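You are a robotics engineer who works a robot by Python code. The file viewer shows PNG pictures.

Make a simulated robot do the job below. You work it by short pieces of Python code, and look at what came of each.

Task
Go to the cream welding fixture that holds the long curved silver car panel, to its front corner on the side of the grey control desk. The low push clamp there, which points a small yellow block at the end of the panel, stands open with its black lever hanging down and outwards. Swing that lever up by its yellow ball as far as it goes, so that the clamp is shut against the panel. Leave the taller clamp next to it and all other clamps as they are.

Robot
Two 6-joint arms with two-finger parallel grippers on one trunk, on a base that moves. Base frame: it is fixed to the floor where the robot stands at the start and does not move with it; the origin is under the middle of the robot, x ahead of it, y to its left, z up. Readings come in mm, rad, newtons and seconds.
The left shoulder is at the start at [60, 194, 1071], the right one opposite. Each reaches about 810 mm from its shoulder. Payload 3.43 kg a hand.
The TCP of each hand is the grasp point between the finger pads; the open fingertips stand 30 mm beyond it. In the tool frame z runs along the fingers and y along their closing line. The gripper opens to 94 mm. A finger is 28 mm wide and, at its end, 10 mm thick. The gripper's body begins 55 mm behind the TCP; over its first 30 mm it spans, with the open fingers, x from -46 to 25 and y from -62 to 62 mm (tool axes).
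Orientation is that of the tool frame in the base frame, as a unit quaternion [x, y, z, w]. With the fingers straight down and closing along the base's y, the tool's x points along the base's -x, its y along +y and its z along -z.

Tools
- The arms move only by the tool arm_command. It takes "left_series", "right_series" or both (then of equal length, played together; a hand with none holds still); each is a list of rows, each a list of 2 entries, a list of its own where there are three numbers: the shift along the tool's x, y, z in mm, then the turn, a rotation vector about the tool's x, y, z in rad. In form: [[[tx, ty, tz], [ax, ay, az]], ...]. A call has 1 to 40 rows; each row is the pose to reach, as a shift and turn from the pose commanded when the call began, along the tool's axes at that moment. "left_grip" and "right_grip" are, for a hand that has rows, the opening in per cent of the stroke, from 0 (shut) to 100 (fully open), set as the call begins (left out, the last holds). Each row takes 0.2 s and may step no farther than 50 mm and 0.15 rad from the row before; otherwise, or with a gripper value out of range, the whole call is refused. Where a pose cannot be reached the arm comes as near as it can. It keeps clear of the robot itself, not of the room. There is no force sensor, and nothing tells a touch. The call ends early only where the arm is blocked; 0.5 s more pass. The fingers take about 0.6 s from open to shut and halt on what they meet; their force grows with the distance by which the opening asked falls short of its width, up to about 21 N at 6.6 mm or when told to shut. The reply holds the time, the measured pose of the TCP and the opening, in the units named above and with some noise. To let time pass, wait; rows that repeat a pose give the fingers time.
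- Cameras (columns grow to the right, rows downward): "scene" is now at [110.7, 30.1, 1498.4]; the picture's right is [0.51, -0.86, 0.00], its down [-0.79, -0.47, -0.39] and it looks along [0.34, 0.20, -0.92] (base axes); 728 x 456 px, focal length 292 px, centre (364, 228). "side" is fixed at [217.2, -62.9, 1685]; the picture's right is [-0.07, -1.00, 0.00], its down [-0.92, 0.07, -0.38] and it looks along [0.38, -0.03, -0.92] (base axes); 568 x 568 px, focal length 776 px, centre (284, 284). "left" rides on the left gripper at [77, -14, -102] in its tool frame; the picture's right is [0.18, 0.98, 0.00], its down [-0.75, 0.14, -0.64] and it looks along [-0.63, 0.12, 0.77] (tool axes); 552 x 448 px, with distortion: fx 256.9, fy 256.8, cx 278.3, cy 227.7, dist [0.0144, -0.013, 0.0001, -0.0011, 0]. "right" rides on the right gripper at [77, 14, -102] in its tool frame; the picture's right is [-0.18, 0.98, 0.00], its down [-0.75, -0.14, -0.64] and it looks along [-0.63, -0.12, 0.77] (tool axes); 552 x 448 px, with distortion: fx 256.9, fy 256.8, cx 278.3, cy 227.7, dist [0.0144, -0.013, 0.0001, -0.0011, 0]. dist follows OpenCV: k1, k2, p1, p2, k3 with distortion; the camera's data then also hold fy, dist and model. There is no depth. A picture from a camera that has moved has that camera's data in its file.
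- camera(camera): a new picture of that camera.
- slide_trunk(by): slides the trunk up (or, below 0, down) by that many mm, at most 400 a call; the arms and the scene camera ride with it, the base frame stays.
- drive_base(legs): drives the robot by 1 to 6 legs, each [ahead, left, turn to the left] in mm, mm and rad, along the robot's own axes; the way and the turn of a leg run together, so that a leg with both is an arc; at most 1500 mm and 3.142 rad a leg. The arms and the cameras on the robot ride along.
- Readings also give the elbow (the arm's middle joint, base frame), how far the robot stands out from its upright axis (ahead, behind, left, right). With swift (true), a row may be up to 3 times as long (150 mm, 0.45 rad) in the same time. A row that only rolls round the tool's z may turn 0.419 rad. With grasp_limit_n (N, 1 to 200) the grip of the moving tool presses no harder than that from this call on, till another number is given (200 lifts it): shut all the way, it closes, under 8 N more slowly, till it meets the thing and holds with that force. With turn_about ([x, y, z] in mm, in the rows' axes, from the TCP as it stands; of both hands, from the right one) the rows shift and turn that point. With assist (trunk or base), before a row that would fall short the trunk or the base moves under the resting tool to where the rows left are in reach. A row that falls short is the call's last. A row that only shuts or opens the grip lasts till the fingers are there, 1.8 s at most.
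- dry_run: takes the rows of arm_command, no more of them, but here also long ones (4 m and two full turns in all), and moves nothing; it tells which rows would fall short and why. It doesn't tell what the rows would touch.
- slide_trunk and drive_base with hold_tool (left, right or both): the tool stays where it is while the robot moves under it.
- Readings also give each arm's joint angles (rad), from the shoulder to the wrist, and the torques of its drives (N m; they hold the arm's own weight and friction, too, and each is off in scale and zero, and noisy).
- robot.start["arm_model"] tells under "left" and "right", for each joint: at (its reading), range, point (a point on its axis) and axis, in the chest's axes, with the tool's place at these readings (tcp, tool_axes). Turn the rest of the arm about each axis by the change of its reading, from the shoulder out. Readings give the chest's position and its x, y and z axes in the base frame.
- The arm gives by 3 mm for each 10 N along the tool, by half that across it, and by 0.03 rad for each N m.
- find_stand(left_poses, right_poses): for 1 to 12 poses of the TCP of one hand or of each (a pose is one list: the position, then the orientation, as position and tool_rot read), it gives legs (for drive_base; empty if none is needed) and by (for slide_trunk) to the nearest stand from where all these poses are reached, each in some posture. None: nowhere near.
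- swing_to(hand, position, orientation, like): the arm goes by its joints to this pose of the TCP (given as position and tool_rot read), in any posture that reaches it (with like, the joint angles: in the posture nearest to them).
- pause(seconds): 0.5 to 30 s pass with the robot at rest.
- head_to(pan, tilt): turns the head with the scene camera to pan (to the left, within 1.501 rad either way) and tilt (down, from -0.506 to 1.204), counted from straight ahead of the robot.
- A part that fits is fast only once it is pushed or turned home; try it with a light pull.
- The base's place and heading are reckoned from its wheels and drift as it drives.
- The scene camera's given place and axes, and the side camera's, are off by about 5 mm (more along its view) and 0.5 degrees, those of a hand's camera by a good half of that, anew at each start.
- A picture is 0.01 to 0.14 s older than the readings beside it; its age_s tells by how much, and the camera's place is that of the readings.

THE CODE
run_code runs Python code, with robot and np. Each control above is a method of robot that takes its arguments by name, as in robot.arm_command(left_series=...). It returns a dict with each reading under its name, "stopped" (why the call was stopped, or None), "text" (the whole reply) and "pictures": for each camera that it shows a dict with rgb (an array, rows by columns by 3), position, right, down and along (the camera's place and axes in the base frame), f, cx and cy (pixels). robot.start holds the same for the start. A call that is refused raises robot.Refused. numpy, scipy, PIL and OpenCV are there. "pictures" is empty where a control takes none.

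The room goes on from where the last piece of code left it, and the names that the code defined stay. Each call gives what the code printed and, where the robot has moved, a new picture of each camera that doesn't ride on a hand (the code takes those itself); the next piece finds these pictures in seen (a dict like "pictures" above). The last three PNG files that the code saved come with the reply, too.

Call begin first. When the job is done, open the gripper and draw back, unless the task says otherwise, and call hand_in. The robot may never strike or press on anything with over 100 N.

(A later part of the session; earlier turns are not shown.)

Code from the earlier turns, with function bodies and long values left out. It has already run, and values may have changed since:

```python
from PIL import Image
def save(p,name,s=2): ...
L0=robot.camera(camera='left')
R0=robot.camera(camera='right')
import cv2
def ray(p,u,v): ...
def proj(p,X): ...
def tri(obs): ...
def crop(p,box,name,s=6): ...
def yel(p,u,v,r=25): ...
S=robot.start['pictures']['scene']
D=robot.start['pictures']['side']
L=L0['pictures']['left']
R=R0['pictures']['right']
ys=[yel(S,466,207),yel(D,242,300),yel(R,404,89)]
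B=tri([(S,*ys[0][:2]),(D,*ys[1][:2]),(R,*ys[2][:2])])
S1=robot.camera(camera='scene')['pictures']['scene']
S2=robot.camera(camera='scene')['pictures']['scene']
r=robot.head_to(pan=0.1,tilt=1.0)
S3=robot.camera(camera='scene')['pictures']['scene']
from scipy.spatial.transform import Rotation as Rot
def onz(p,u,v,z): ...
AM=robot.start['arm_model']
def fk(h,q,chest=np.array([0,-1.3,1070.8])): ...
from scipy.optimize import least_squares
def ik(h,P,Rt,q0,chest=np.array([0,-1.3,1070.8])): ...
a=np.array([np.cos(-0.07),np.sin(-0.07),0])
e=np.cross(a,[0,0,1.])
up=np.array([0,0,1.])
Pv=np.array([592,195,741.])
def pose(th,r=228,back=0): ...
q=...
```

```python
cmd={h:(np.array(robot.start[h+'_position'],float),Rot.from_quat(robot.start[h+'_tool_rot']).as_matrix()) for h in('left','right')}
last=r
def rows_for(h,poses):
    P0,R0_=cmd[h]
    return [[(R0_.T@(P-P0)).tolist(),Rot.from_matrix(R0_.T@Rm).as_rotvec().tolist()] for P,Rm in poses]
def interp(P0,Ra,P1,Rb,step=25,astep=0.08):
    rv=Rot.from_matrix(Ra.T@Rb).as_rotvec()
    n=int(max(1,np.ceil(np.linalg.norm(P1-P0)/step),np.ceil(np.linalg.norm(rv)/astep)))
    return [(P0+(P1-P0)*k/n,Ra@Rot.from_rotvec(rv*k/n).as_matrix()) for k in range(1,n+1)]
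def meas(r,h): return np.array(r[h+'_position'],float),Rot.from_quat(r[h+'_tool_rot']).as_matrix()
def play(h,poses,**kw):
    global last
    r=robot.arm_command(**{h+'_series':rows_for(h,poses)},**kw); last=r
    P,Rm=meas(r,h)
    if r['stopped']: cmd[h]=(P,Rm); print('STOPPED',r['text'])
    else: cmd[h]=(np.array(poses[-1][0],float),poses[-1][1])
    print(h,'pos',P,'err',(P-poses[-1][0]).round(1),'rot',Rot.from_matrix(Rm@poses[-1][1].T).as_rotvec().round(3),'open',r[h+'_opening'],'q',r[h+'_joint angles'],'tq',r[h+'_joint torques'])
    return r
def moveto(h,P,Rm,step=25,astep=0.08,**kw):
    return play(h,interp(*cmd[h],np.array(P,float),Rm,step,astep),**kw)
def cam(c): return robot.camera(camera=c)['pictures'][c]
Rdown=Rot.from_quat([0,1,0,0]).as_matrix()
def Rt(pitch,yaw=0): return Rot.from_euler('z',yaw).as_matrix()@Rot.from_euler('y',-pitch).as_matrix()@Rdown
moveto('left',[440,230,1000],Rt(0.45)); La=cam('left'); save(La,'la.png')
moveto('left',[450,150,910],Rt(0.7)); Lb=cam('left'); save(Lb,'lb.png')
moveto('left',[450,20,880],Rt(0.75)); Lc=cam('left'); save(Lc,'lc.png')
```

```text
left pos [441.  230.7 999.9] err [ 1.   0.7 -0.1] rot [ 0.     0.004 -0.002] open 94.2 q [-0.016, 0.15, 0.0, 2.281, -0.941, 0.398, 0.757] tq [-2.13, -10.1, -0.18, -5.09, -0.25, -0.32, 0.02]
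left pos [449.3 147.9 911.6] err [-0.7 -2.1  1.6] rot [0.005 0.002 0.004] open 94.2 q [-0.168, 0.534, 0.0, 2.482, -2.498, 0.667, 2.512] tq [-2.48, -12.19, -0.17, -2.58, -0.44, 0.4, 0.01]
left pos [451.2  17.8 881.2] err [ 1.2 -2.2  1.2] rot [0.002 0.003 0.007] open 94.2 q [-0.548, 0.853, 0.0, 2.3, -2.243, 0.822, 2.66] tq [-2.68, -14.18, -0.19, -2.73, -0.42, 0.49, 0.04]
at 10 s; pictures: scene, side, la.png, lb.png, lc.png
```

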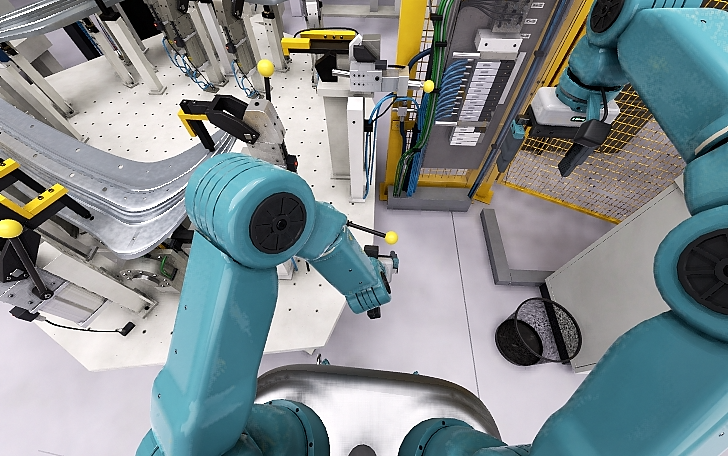

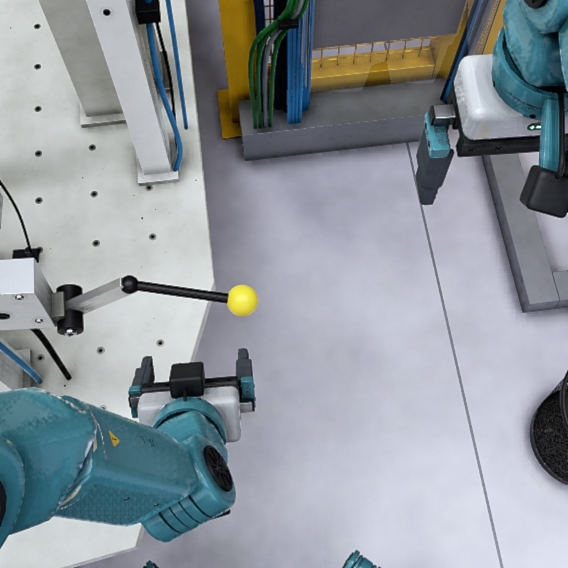

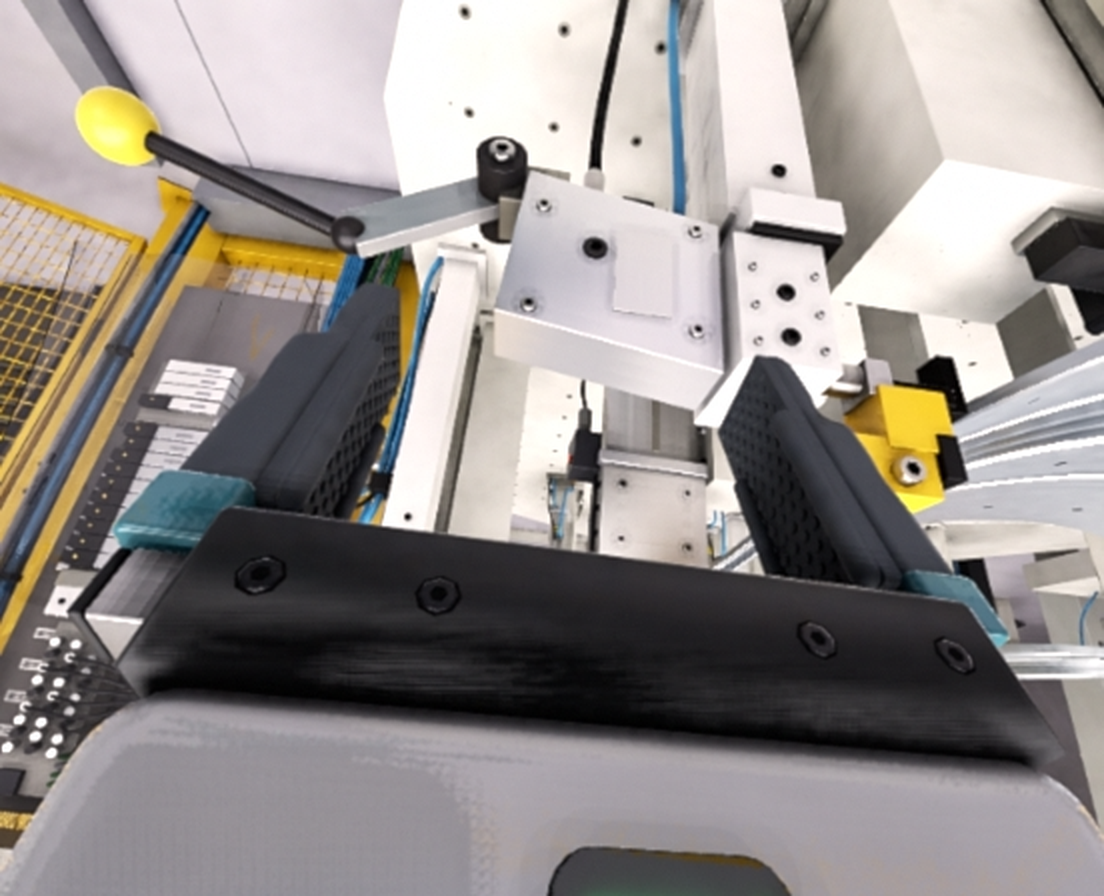

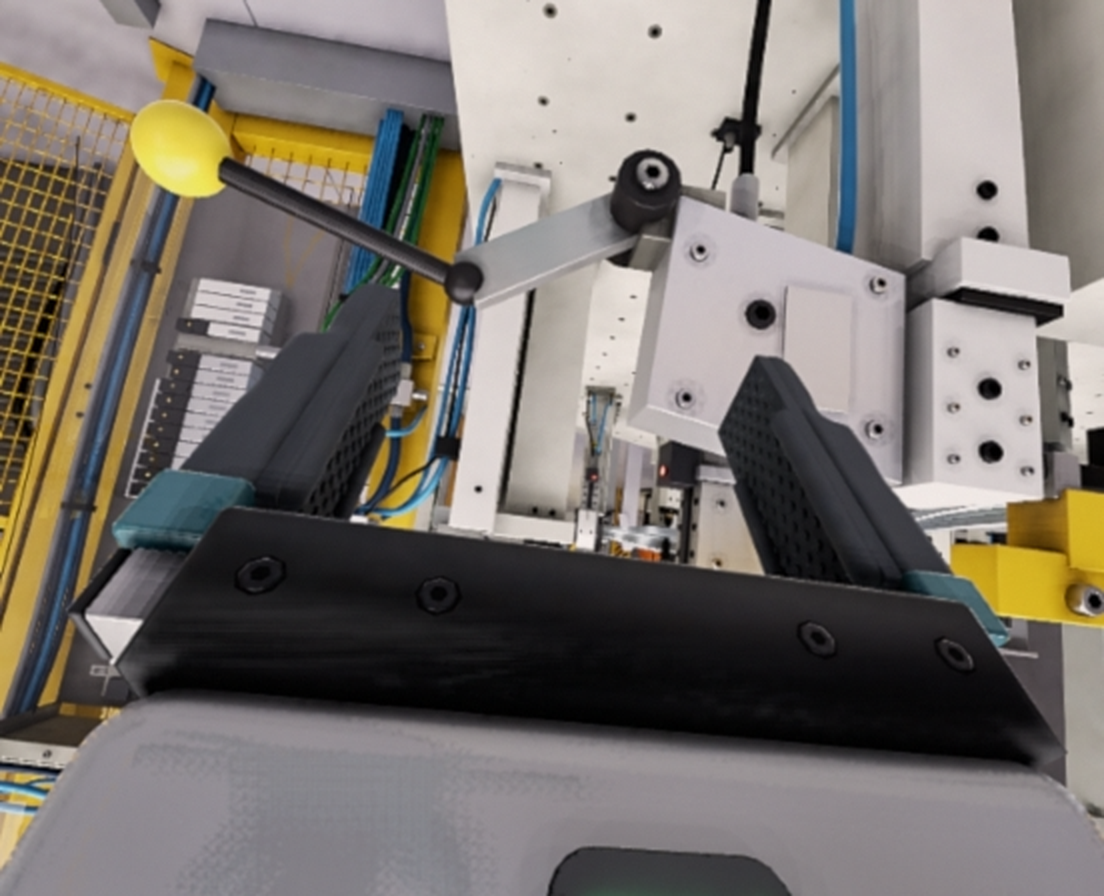

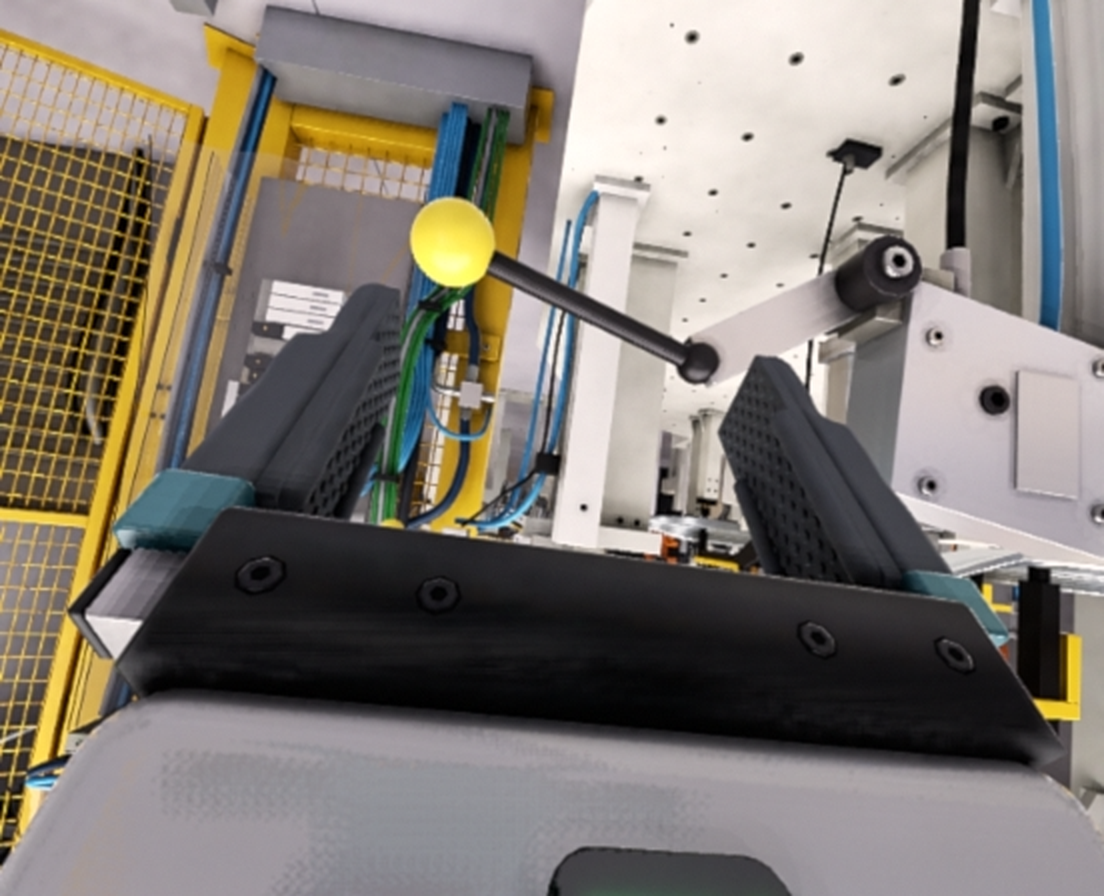

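```python
def o(p,u,v): return (p,u/2-.25,v/2-.25)
def ballc(p,u,v):
    hsv=cv2.cvtColor(p['rgb'],cv2.COLOR_RGB2HSV)
    m=((hsv[...,0]>23)&(hsv[...,0]<36)&(hsv[...,1]>60)&(hsv[...,2]>110)).astype(np.uint8)
    n,lab,st,c=cv2.connectedComponentsWithStats(m)
    best=min([i for i in range(1,n) if st[i,4]>20],key=lambda i:np.hypot(c[i,0]-u,c[i,1]-v))
    cs,_=cv2.findContours((lab==best).astype(np.uint8),cv2.RETR_EXTERNAL,cv2.CHAIN_APPROX_NONE)
    h=cv2.convexHull(cs[0])[:,0]
    ds=np.array([ray(p,float(a_),float(b_))[1] for a_,b_ in h])
    w=np.linalg.lstsq(ds,np.ones(len(ds)),rcond=None)[0];c_=1/np.linalg.norm(w);d=w*c_
    return proj(p,p['position']+d*300),np.arccos(c_)
bs=[(La,58,62),(Lb,90,74),(Lc,226,121)]
ob=[(p,*ballc(p,u,v)[0]) for p,u,v in bs];print([x[1:] for x in ob])
Ball=tri(ob);print('ball',Ball,[np.sin(ballc(p,u,v)[1])*np.linalg.norm(Ball[0]-p['position']) for p,u,v in bs])
pts={'bend':[(347,233),(463,282),(697,362)],'hub':[(503,150),(652,172),(899,260)],'s1':[(544,205),(699,250),(935,336)],'s2':[(528,303),(685,398),(928,485)],'s3':[(696,231),(879,284),(1100,368)],'s4':[(697,331),(875,429),(1100,513)],'blk':[(595,247),(761,313),(993,400)]}
T={}
for k,v in pts.items():
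    T[k]=tri([o(p,*uv) for p,uv in zip((La,Lb,Lc),v)]);print(k,T[k])
print('yellow screw',tri([o(La,910,469),o(Lb,1086,600)]))
S4=seen['scene'];D4=seen['side']
crop(D4,(0,220,280,420),'d.png',4);crop(S4,(160,40,380,200),'s.png',5)
```

```text
[(np.float64(58.79321428878214), np.float64(63.6707293045435)), (np.float64(91.1153883693728), np.float64(75.50642409669538)), (np.float64(226.5850974755259), np.float64(121.58947042698598))]
ball (array([565.9, -32.2, 774.6]), [0.2, 1.0, 0.8]) [np.float64(19.525801988348675), np.float64(19.688010686311593), np.float64(20.16627671341699)]
bend (array([584.7, 103.8, 805.6]), [0.3, 0.9, 0.6])
hub (array([549.6, 192.7, 746.5]), [0.3, 0.6, 0.9])
s1 (array([557.7, 223.1, 779. ]), [0.3, 0.5, 0.3])
s2 (array([557.1, 221.2, 859.5]), [0.6, 1.0, 0.6])
s3 (array([552.8, 321.9, 781.4]), [0.5, 0.8, 0.5])
s4 (array([552.8, 319.9, 861.5]), [0.3, 0.9, 0.6])
blk (array([555.5, 257.3, 809. ]), [0.6, 0.7, 0.6])
yellow screw (array([546.8, 433.1, 934.4]), [0.8, 0.8])
at 10 s; pictures: d.png, s.png
```

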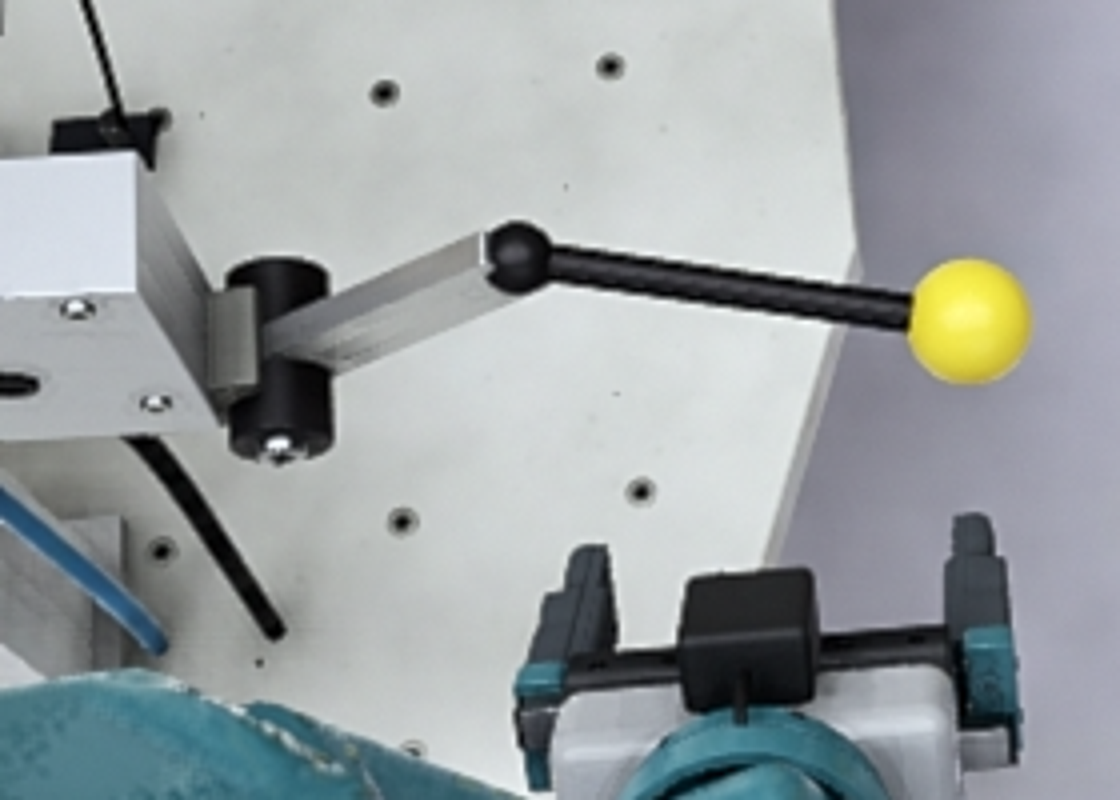

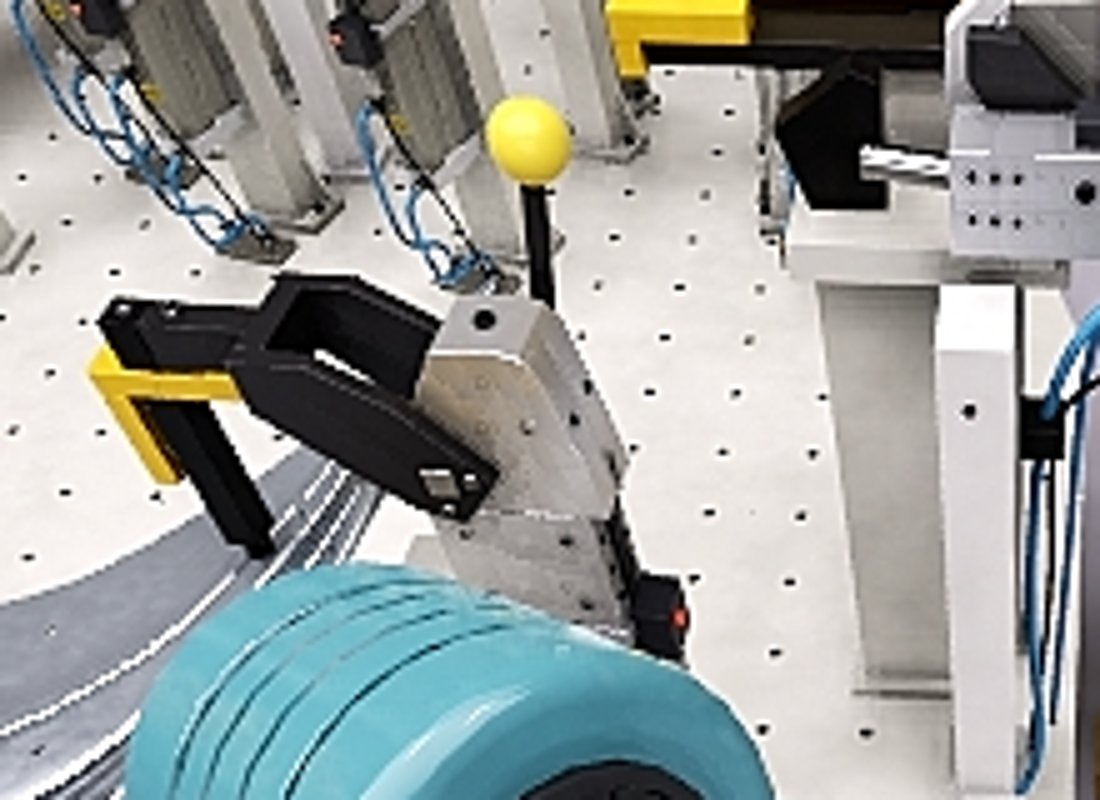

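```python
a=np.array([np.cos(0.05),np.sin(0.05),0]);e=np.cross(a,up)
Bl=Ball[0];H=T['hub'][0];Pv=H+a*((Bl-H)@a)
rr=np.linalg.norm(Bl-Pv);th0=np.arctan2((Bl-Pv)@up,(Bl-Pv)@e);print(Pv,rr,np.degrees(th0))
moveto('left',[450,100,1000],Rt(0.4))
moveto('left',[430,120,1050],Rt(0.2))
q=[-0.5,0.8,0,1.6,0,-1,0]
Pg=np.array([540,80,1020.]);Rg=pose(np.radians(70))[1]
qg,er=ik('left',Pg,Rg,q,np.array(last['chest position']));print(qg.round(2),er)
qc=np.array(last['left_joint angles'])
for s in np.linspace(0,1,8):
    p,Rm,pp=fk('left',qc+(qg-qc)*s,np.array(last['chest position']));print(p.round(),Rm[:,2].round(2),pp[3].round())
```

```text
[554.63301625 192.95186073 746.5       ] 227.17815765088167 7.10519603809409
left pos [ 449.7  100.2 1000.9] err [-0.3  0.2  0.9] rot [-0.    -0.001  0.002] open 94.2 q [-0.396, 0.351, 0.0, 2.162, -0.948, 0.572, 1.127] tq [-2.6, -10.06, -0.16, -5.47, -0.23, -0.07, -0.01]
left pos [ 430.9  119.4 1050.6] err [ 0.9 -0.6  0.6] rot [-0.006 -0.     0.001] open 94.2 q [-0.377, 0.264, 0.0, 2.005, -0.518, 0.876, 0.677] tq [-2.2, -9.94, -0.19, -5.68, -0.23, -0.07, 0.02]
[-0.34  0.82  0.    2.32  0.39 -1.59 -0.7 ] 2.200251954491881e-13
[ 430.  119. 1050.] [ 0.2  -0.01 -0.98] [ 169.  255. 1366.]
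[ 455.   57. 1026.] [ 0.3  -0.25 -0.92] [ 191.  244. 1359.]
[ 479.   11. 1014.] [ 0.43 -0.42 -0.8 ] [ 212.  233. 1350.]
[ 505.  -14. 1010.] [ 0.58 -0.5  -0.65] [ 232.  222. 1340.]
[ 530.  -16. 1010.] [ 0.74 -0.47 -0.49] [ 252.  210. 1327.]
[ 547.    4. 1011.] [ 0.88 -0.35 -0.33] [ 270.  199. 1313.]
[ 552.   38. 1013.] [ 0.97 -0.16 -0.17] [ 287.  188. 1297.]
[ 540.   80. 1020.] [1.   0.05 0.  ] [ 302.  177. 1280.]
at 13 s; pictures: scene, side
```

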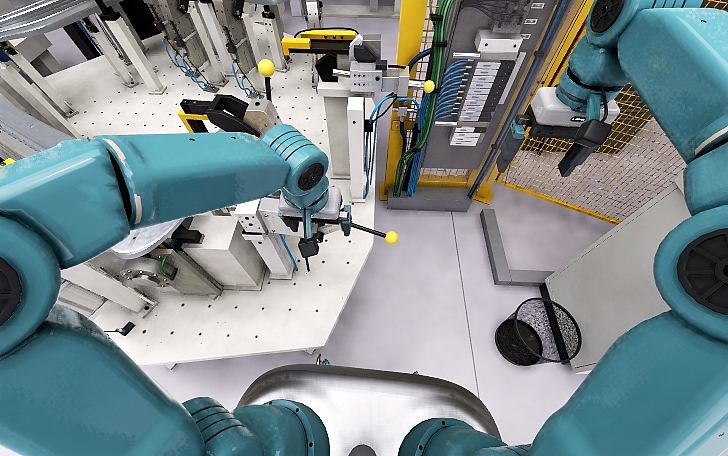

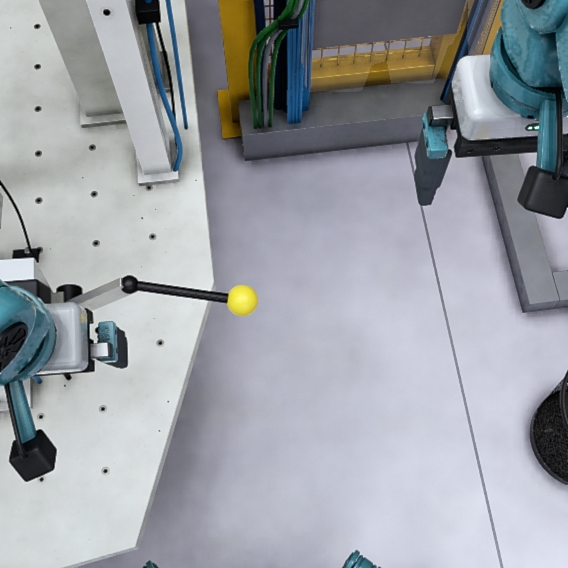

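```python
r=robot.swing_to(hand='left',position=Pg.tolist(),orientation=Rot.from_matrix(Rg).as_quat().tolist(),like=qg.tolist());last=r
print(r['text']); cmd['left']=(Pg,Rg)
Ld=cam('left');save(Ld,'ld.png')
for dz in (0,-80):
    q=qg
    for back,d in [(90,7),(0,7),(0,30),(0,60),(0,90),(0,120),(0,140)]:
        P,Rm=pose(np.radians(d),rr,back=back);q,er=ik('left',P,Rm,q,np.array(last['chest position'])+[0,0,dz]);print(dz,d,P.round(),q.round(2),round(er,2))
```

```text
t: 16.0
left_position: [539.0, 78.9, 1020.6]
left_tool_rot: [0.105, 0.699, 0.142, 0.693]
left_opening: 94.2
left_joint angles: [-0.349, 0.824, 0.0, 2.318, 0.396, -1.59, -0.7]
left_joint torques: [-3.63, -14.07, -0.2, -3.13, -0.41, -0.92, 0.02]
left_elbow: [300.3, 177.7, 1280.7]
right_position: [509.5, -247.2, 1181.5]
right_tool_rot: [0.0, 1.0, 0.0, 0.0]
right_opening: 93.9
right_joint angles: [-0.129, 0.459, 0.0, 1.077, -0.347, 1.646, 0.11]
right_joint torques: [-3.68, -12.23, 1.16, -6.58, -0.01, -0.12, -0.05]
right_elbow: [231.3, -264.9, 1328.9]
trunk travel left (down, up): [-500.0, 90.0]
robot x, y, heading: [-1.5, 1.4, -0.001]
stands out: [573.0, 308.0, 354.0, 356.0]
chest position: [-0.0, -1.4, 1070.8]
chest axes: [[1.0, 0.0, -0.0001], [0.0, 1.0, 0.0001], [0.0001, -0.0001, 1.0]]
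head pan, tilt: [0.099, 0.998]
0 7 [476. -37. 774.] [-0.53  1.73  0.    1.77  0.61 -1.88 -1.6 ] 0.0
0 7 [566. -32. 774.] [-0.38  1.7   0.    1.52  0.43 -1.66 -1.77] 0.0
0 30 [564.  -4. 860.] [-0.39  1.41  0.    1.84  0.44 -1.69 -1.35] 0.0
0 60 [560.  80. 943.] [-0.24  1.07  0.    2.17  0.29 -1.68 -0.85] 0.0
0 90 [555. 193. 974.] [ 0.08  0.84  0.    2.32 -0.03 -1.6  -0.35] 0.0
0 120 [549. 306. 943.] [ 0.46  0.82  0.    2.23 -0.41 -1.5   0.21] 0.0
0 140 [546. 367. 893.] [ 0.65  0.93  0.    2.06 -0.61 -1.46  0.61] 0.0
-80 7 [476. -37. 774.] [-0.62  1.49  0.    1.99  0.7  -1.85 -1.58] 0.0
-80 7 [566. -32. 774.] [-0.45  1.46  0.    1.75  0.5  -1.65 -1.76] 0.0
-80 30 [564.  -4. 860.] [-0.46  1.18  0.    1.99  0.51 -1.61 -1.38] 0.0
-80 60 [560.  80. 943.] [-0.33  0.82  0.    2.25  0.37 -1.52 -0.9 ] 0.0
-80 90 [555. 193. 974.] [-0.01  0.57  0.    2.38  0.06 -1.39 -0.36] 0.0
-80 120 [549. 306. 943.] [ 0.38  0.55  0.    2.32 -0.34 -1.33  0.26] 0.0
-80 140 [546. 367. 893.] [ 0.59  0.68  0.    2.19 -0.56 -1.35  0.67] 0.0
at 16 s; pictures: scene, side, ld.png
```

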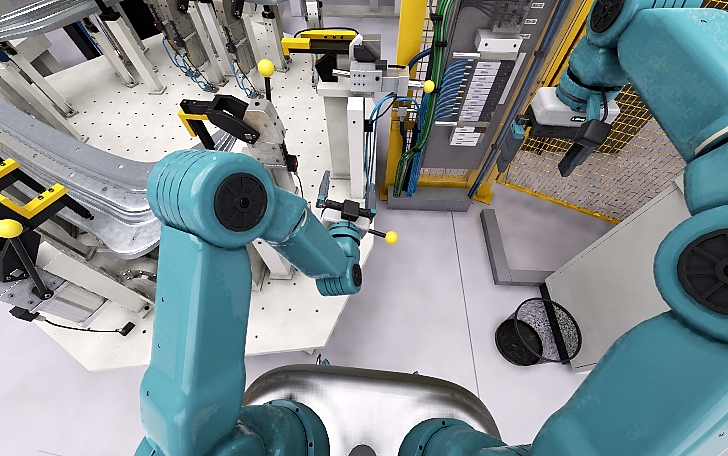

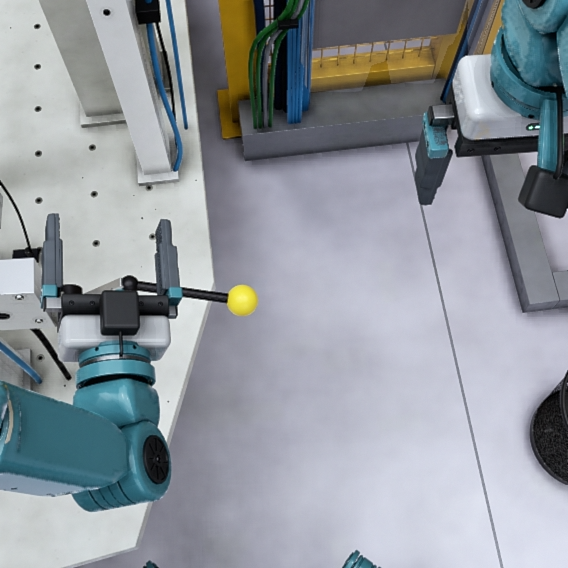

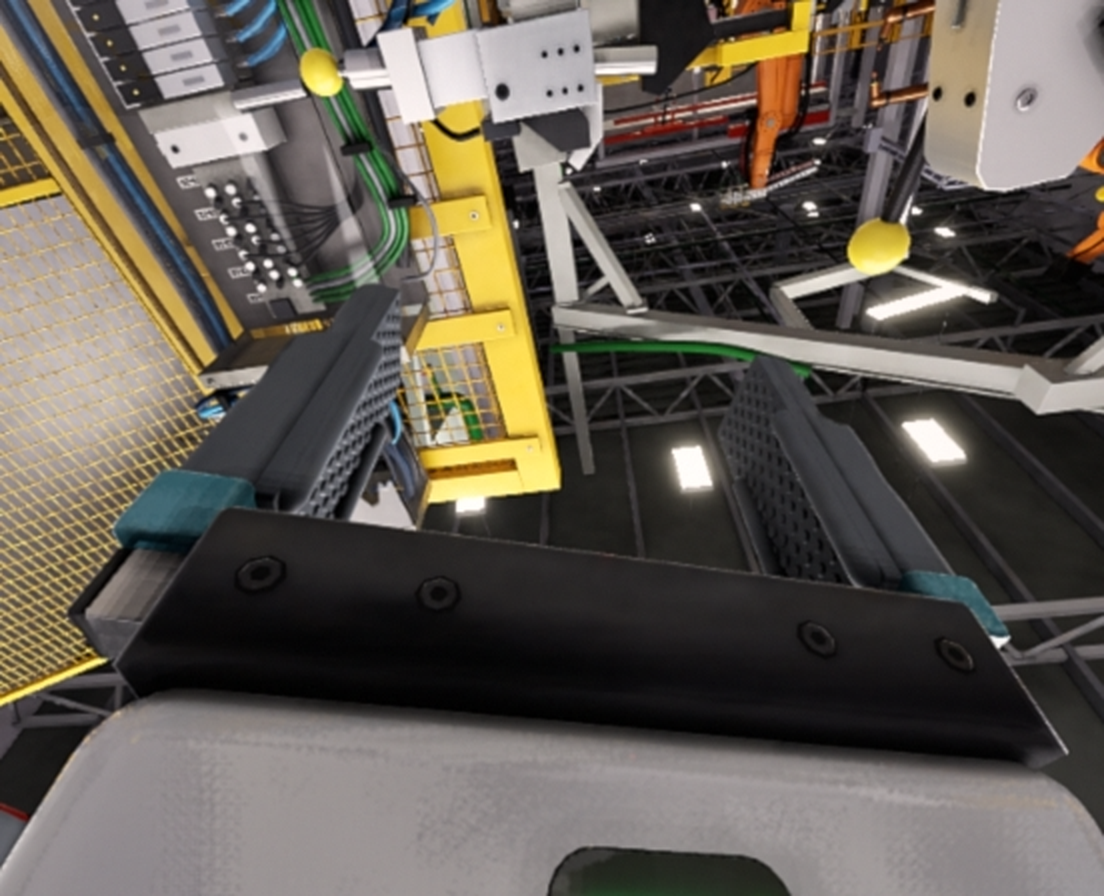

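```python
P1,R1=pose(th0,rr,back=90)
moveto('left',[485,-10,930],pose(np.radians(35))[1])
moveto('left',P1,R1)
Le=cam('left');save(Le,'le.png')
print(proj(Le,Bl)*2)
uv,ang=ballc(Le,*proj(Le,Bl));print(uv*2,20/np.sin(ang+0.5/257),np.linalg.norm(Bl-Le['position']))
print(tri(ob+[(Le,*uv)]))
```

```text
left pos [493.9   5.8 944.1] err [ 8.9 15.8 14.1] rot [-0.099 -0.006  0.003] open 94.2 q [-0.56, 1.166, 0.0, 2.227, 0.627, -1.796, -1.066] tq [-3.06, -16.75, -0.19, -1.31, -0.42, -0.83, 0.02]
left pos [494.4   6.2 942.4] err [ 18.4  42.9 167.8] rot [-0.585 -0.031  0.002] open 94.2 q [-0.559, 1.169, 0.0, 2.227, 0.625, -1.798, -1.063] tq [-3.11, -16.23, -0.23, -1.65, -0.35, -0.9, 0.01]
[ -26.53326189 -101.52490421]
[499.30349447  83.07664227] 1474.826930598587 222.5659677488901
(array([477.8,  23.7, 851.5]), [25.1, 15.0, 49.9, 36.4])
at 18 s; pictures: scene, side, le.png
```

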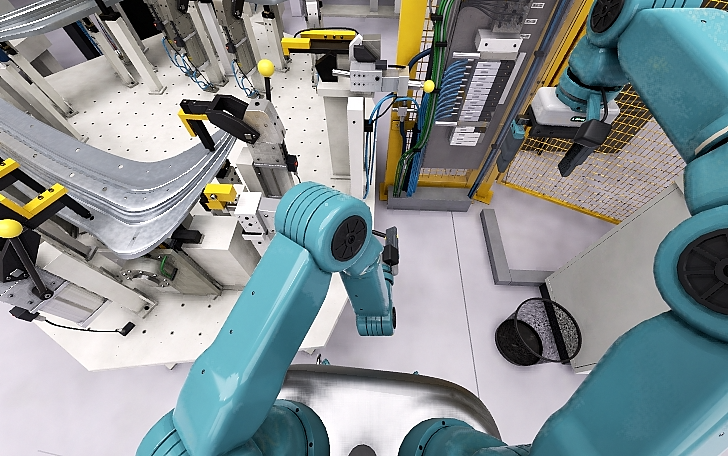

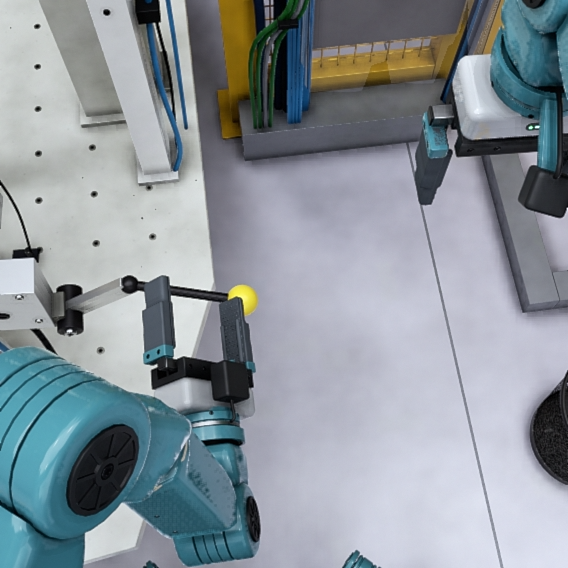

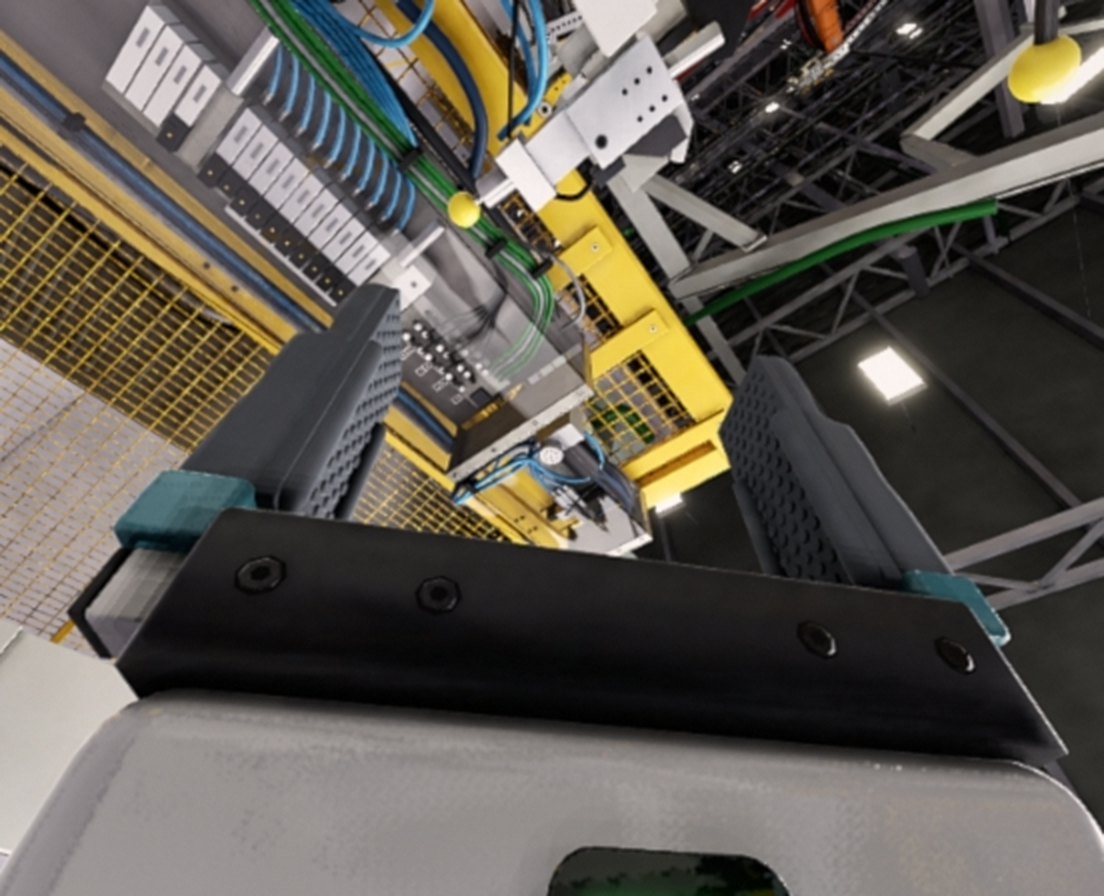

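```python
print(last['text']); print(last.keys())
cmd['left']=meas(last,'left')
d=robot.dry_run(left_series=rows_for('left',interp(*cmd['left'],P1,R1)));print(d['text'])
```

```text
t: 18.3
left_position: [494.4, 6.2, 942.4]
left_tool_rot: [0.278, 0.65, 0.312, 0.635]
left_opening: 94.2
left_joint angles: [-0.559, 1.169, 0.0, 2.227, 0.625, -1.798, -1.063]
left_joint torques: [-3.11, -16.23, -0.23, -1.65, -0.35, -0.9, 0.01]
left_elbow: [321.9, 74.1, 1214.9]
left hand out of reach, approached as far as the arm can: row 1 (row 1: the arm would meet the robot's body; short by 21.0 mm and 0.07 rad)
right_position: [509.4, -246.9, 1181.6]
right_tool_rot: [0.0, 1.0, 0.0, 0.0]
right_opening: 93.9
right_joint angles: [-0.129, 0.459, 0.0, 1.077, -0.347, 1.646, 0.11]
right_joint torques: [-3.71, -12.37, 1.1, -6.65, -0.02, -0.11, -0.06]
right_elbow: [231.3, -264.9, 1328.9]
left joints allow a turn about the tool's z of: [1.92, -4.014]
trunk travel left (down, up): [-500.0, 90.0]
robot x, y, heading: [-1.5, 1.4, -0.001]
stands out: [555.0, 308.0, 354.0, 356.0]
chest position: [-0.0, -1.1, 1070.8]
chest axes: [[1.0, 0.0, -0.0001], [0.0, 1.0, -0.0002], [0.0001, 0.0002, 1.0]]
head pan, tilt: [0.099, 0.998]
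dict_keys(['stopped', 'text', 't', 'left_position', 'left_tool_rot', 'left_opening', 'left_joint angles', 'left_joint torques', 'left_elbow', 'left hand out of reach, approached as far as the arm can', 'right_position', 'right_tool_rot', 'right_opening', 'right_joint angles', 'right_joint torques', 'right_elbow', "left joints allow a turn about the tool's z of", 'trunk travel left (down, up)', 'robot x, y, heading', 'stands out', 'chest position', 'chest axes', 'head pan, tilt', 'pictures'])
left hand would fall short: row 1, 2, 3, 4, 5, 6, 7, 8 (row 1: the arm would meet the robot's body; short by 21.0 mm and 0.07 rad; no clear posture reaches the last pose from here; it does with the base -71.0 mm ahead and -71.0 to the left; it does with the tool turned by [0.0, -0.035, -0.262] rad about the base axes; with assist the robot looks for a place from which the rows are in reach)
at 18 s; pictures: scene, side
```

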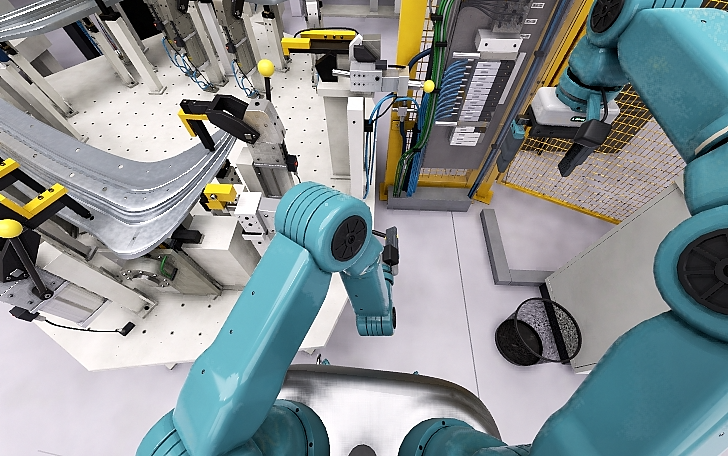

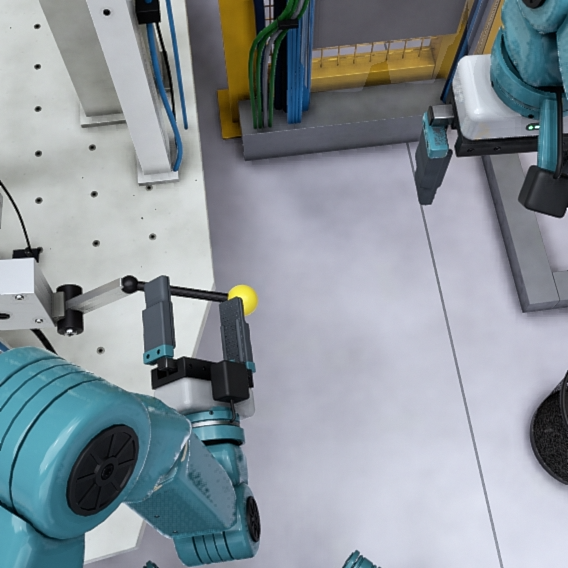

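```python
def play(h,poses,**kw):
    global last
    r=robot.arm_command(**{h+'_series':rows_for(h,poses)},**kw); last=r
    P,Rm=meas(r,h)
    short=[k for k in r if 'out of reach' in k]
    if r['stopped'] or short:
        cmd[h]=(P,Rm); print('STOPPED',r['text']); raise RuntimeError('short')
    cmd[h]=(np.array(poses[-1][0],float),poses[-1][1])
    print(h,'pos',P,'err',(P-poses[-1][0]).round(1),'rot',Rot.from_matrix(Rm@poses[-1][1].T).as_rotvec().round(3),'open',r[h+'_opening'],'q',r[h+'_joint angles'],'tq',r[h+'_joint torques'])
    return r
ps=[]
for back,d in [(110,7),(0,7),(-15,7),(0,30),(100,30),(0,60),(100,60),(0,90),(100,90),(0,120)]:
    P,Rm=pose(np.radians(d),rr,back=back);ps.append(P.tolist()+Rot.from_matrix(Rm).as_quat().tolist())
print(robot.find_stand(left_poses=ps)['text'])
print('bin',onz(S3,1095/2,660/2,280),onz(S3,1037/2,684/2,0))
robot.head_to(pan=-1.5,tilt=1.0);save(cam('scene'),'s1.png',1.5)
robot.head_to(pan=1.5,tilt=1.0);save(cam('scene'),'s2.png',1.5)
r=robot.head_to(pan=0.1,tilt=1.0)
```

```text
legs: [[-75.0, -75.0, 0.0]]
by: -100.0
bin [ 499.11680354 -711.29763051  280.        ] [ 5.09836995e+02 -7.19144953e+02 -2.27373675e-13]
at 25 s; pictures: scene, side, s1.png, s2.png
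```

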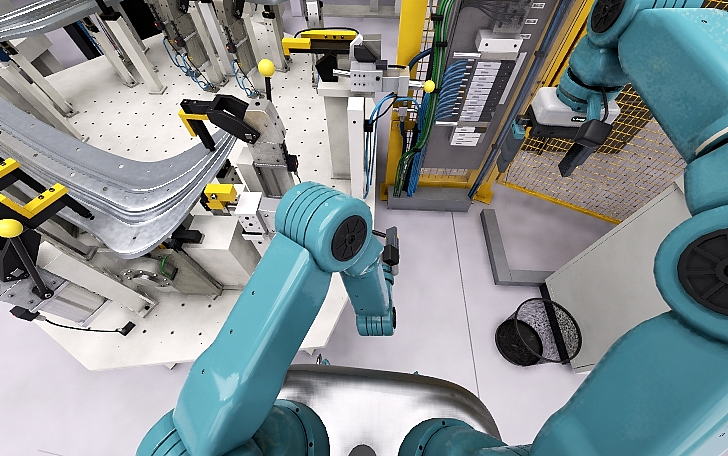

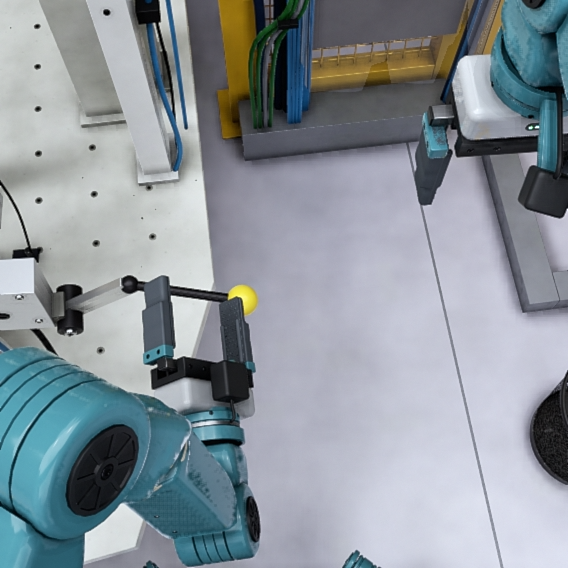

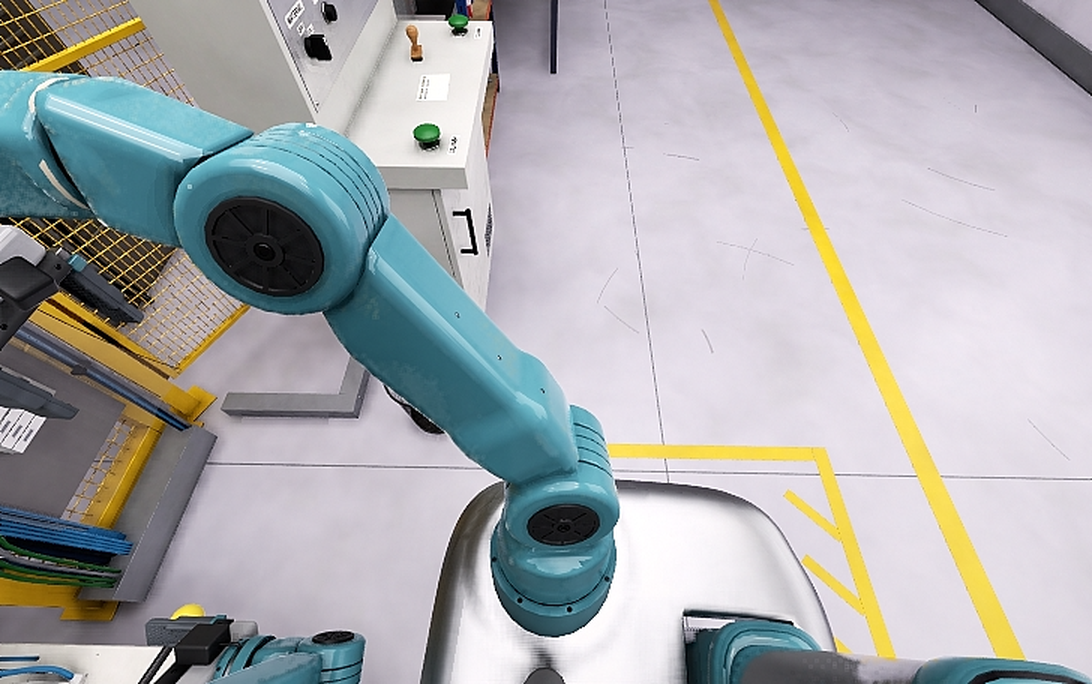

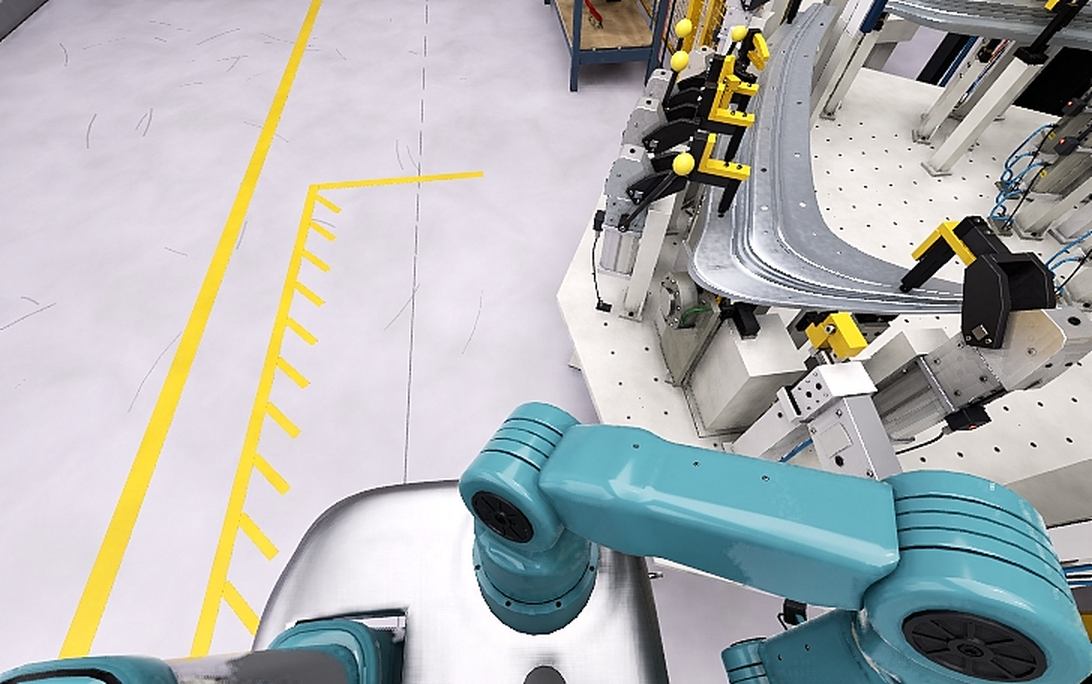

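```python
Sbefore=cam('scene')
r=robot.drive_base(legs=[[-100,-85,0]]);print(r['stopped'],r['robot x, y, heading'])
r=robot.slide_trunk(by=-100);last=r;print(r['text'])
for h in('left','right'):cmd[h]=meas(r,h)
path=[pose(th0,rr,back=90),pose(th0,rr)]+[pose(np.radians(d),rr) for d in range(15,136,10)]
print(robot.dry_run(left_series=rows_for('left',path))['text'])
```

```text
None [-101.0, -87.5, 0.003]
t: 29.6
left_position: [391.6, -80.5, 845.6]
left_tool_rot: [0.279, 0.649, 0.312, 0.635]
left_opening: 94.2
left_joint angles: [-0.56, 1.166, 0.0, 2.227, 0.625, -1.794, -1.066]
left_joint torques: [-2.75, -15.72, -0.2, -1.97, -0.33, -0.96, 0.03]
left_elbow: [216.0, -11.7, 1114.7]
right_position: [407.0, -334.9, 1082.5]
right_tool_rot: [0.0, 1.0, 0.0, 0.0]
right_opening: 93.9
right_joint angles: [-0.129, 0.461, 0.0, 1.073, -0.347, 1.649, 0.108]
right_joint torques: [-3.21, -12.7, 1.11, -6.24, -0.03, -0.17, -0.03]
right_elbow: [129.4, -351.9, 1233.4]
trunk travel left (down, up): [-400.0, 190.0]
robot x, y, heading: [-100.9, -87.6, 0.003]
stands out: [555.0, 312.0, 355.0, 356.0]
chest position: [-102.3, -85.2, 971.9]
chest axes: [[1.0, -0.0011, 0.0005], [0.0011, 1.0, 0.0001], [-0.0005, -0.0001, 1.0]]
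head pan, tilt: [0.099, 0.998]
every row is in reach
at 30 s; pictures: scene, side
```

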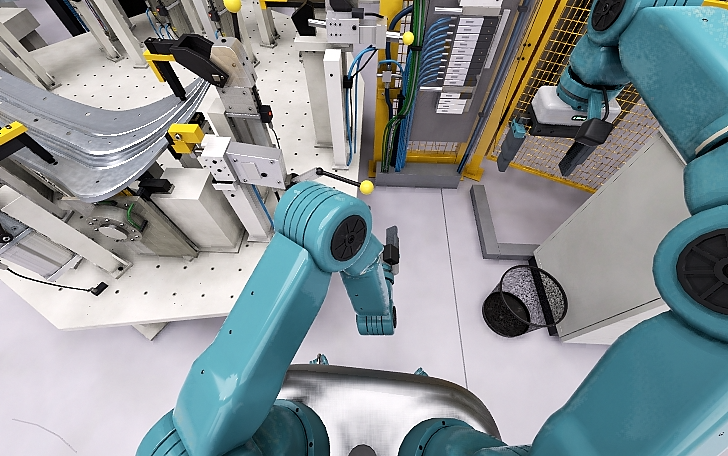

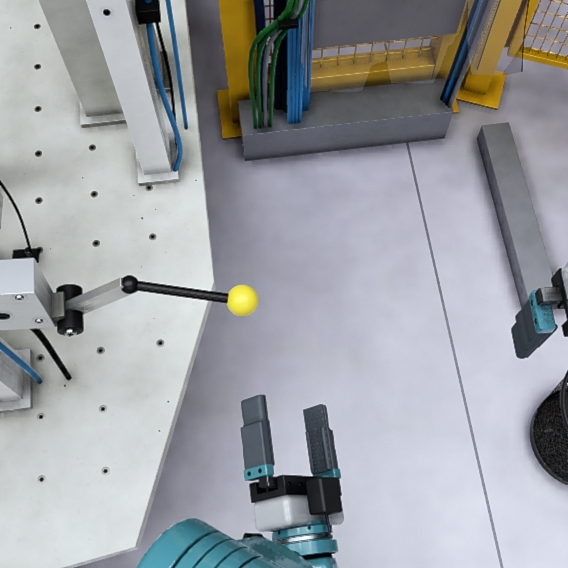

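```python
moveto('left',P1+np.array([-30,20,60]),R1); Lf=cam('left')
moveto('left',[460,180,770],R1); Lg=cam('left');save(Lg,'lg.png')
moveto('left',[470,260,800],R1); Lh=cam('left');save(Lh,'lh.png')
moveto('left',P1,R1); Le=cam('left');save(Le,'le.png')
ob2=[]
for p in (Lf,Lg,Le):
    uv,ang=ballc(p,*proj(p,Bl));print(proj(p,Bl).round(1),uv.round(1),20/np.sin(ang+0.5/257),np.linalg.norm(Bl-p['position']));ob2.append((p,*uv))
print(tri(ob2))
for p in (Lg,Lh): print({k:(proj(p,v[0])*2+.5).round().tolist() for k,v in T.items()})
```

```text
left pos [447.3 -16.8 831. ] err [ 1.3 -0.1 -3.6] rot [0.002 0.001 0.002] open 94.2 q [-0.274, 1.119, 0.0, 2.171, 0.33, -1.728, -1.749] tq [-3.78, -16.86, -0.09, -1.74, -0.47, -0.85, 0.0]
left pos [459.9 179.9 767.7] err [-0.1 -0.1 -2.3] rot [-0.004  0.005 -0.   ] open 94.2 q [0.405, 1.1, 0.0, 2.086, -0.356, -1.628, -1.81] tq [-3.96, -16.86, -0.15, -0.66, -0.44, -0.89, -0.01]
left pos [470.6 256.7 797.7] err [ 0.6 -3.3 -2.3] rot [-0.004  0.005 -0.   ] open 94.2 q [0.552, 0.948, 0.0, 2.028, -0.506, -1.44, -1.714] tq [-3.6, -17.77, -0.15, -1.86, -0.34, -0.9, -0.01]
left pos [476.9 -38.  772.5] err [ 0.9 -1.3 -2.1] rot [-0.003  0.004  0.003] open 94.2 q [-0.25, 1.325, 0.0, 1.918, 0.304, -1.682, -1.765] tq [-4.06, -17.75, -0.21, -2.34, -0.5, -0.82, -0.03]
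[206.6 135.6] [213.8 134. ] 240.19558866577043 241.57346708610197
[232.4 298. ] [305.5 195. ] 1160.704632422543 352.66817264958854
[283.  144.8] [287.5 144.4] 204.59857779140907 206.2983034346138
(array([652.5,  -9.3, 802.1]), [56.9, 103.8, 48.3])
{'bend': [577.0, 426.0], 'hub': [508.0, 247.0], 's1': [619.0, 184.0], 's2': [810.0, 260.0], 's3': [777.0, -226.0], 's4': [1022.0, -73.0], 'blk': [745.0, 105.0]}
{'bend': [490.0, 528.0], 'hub': [395.0, 415.0], 's1': [488.0, 365.0], 's2': [663.0, 418.0], 's3': [571.0, 88.0], 's4': [799.0, 187.0], 'blk': [584.0, 312.0]}
at 38 s; pictures: scene, side, lg.png, lh.png, le.png
```

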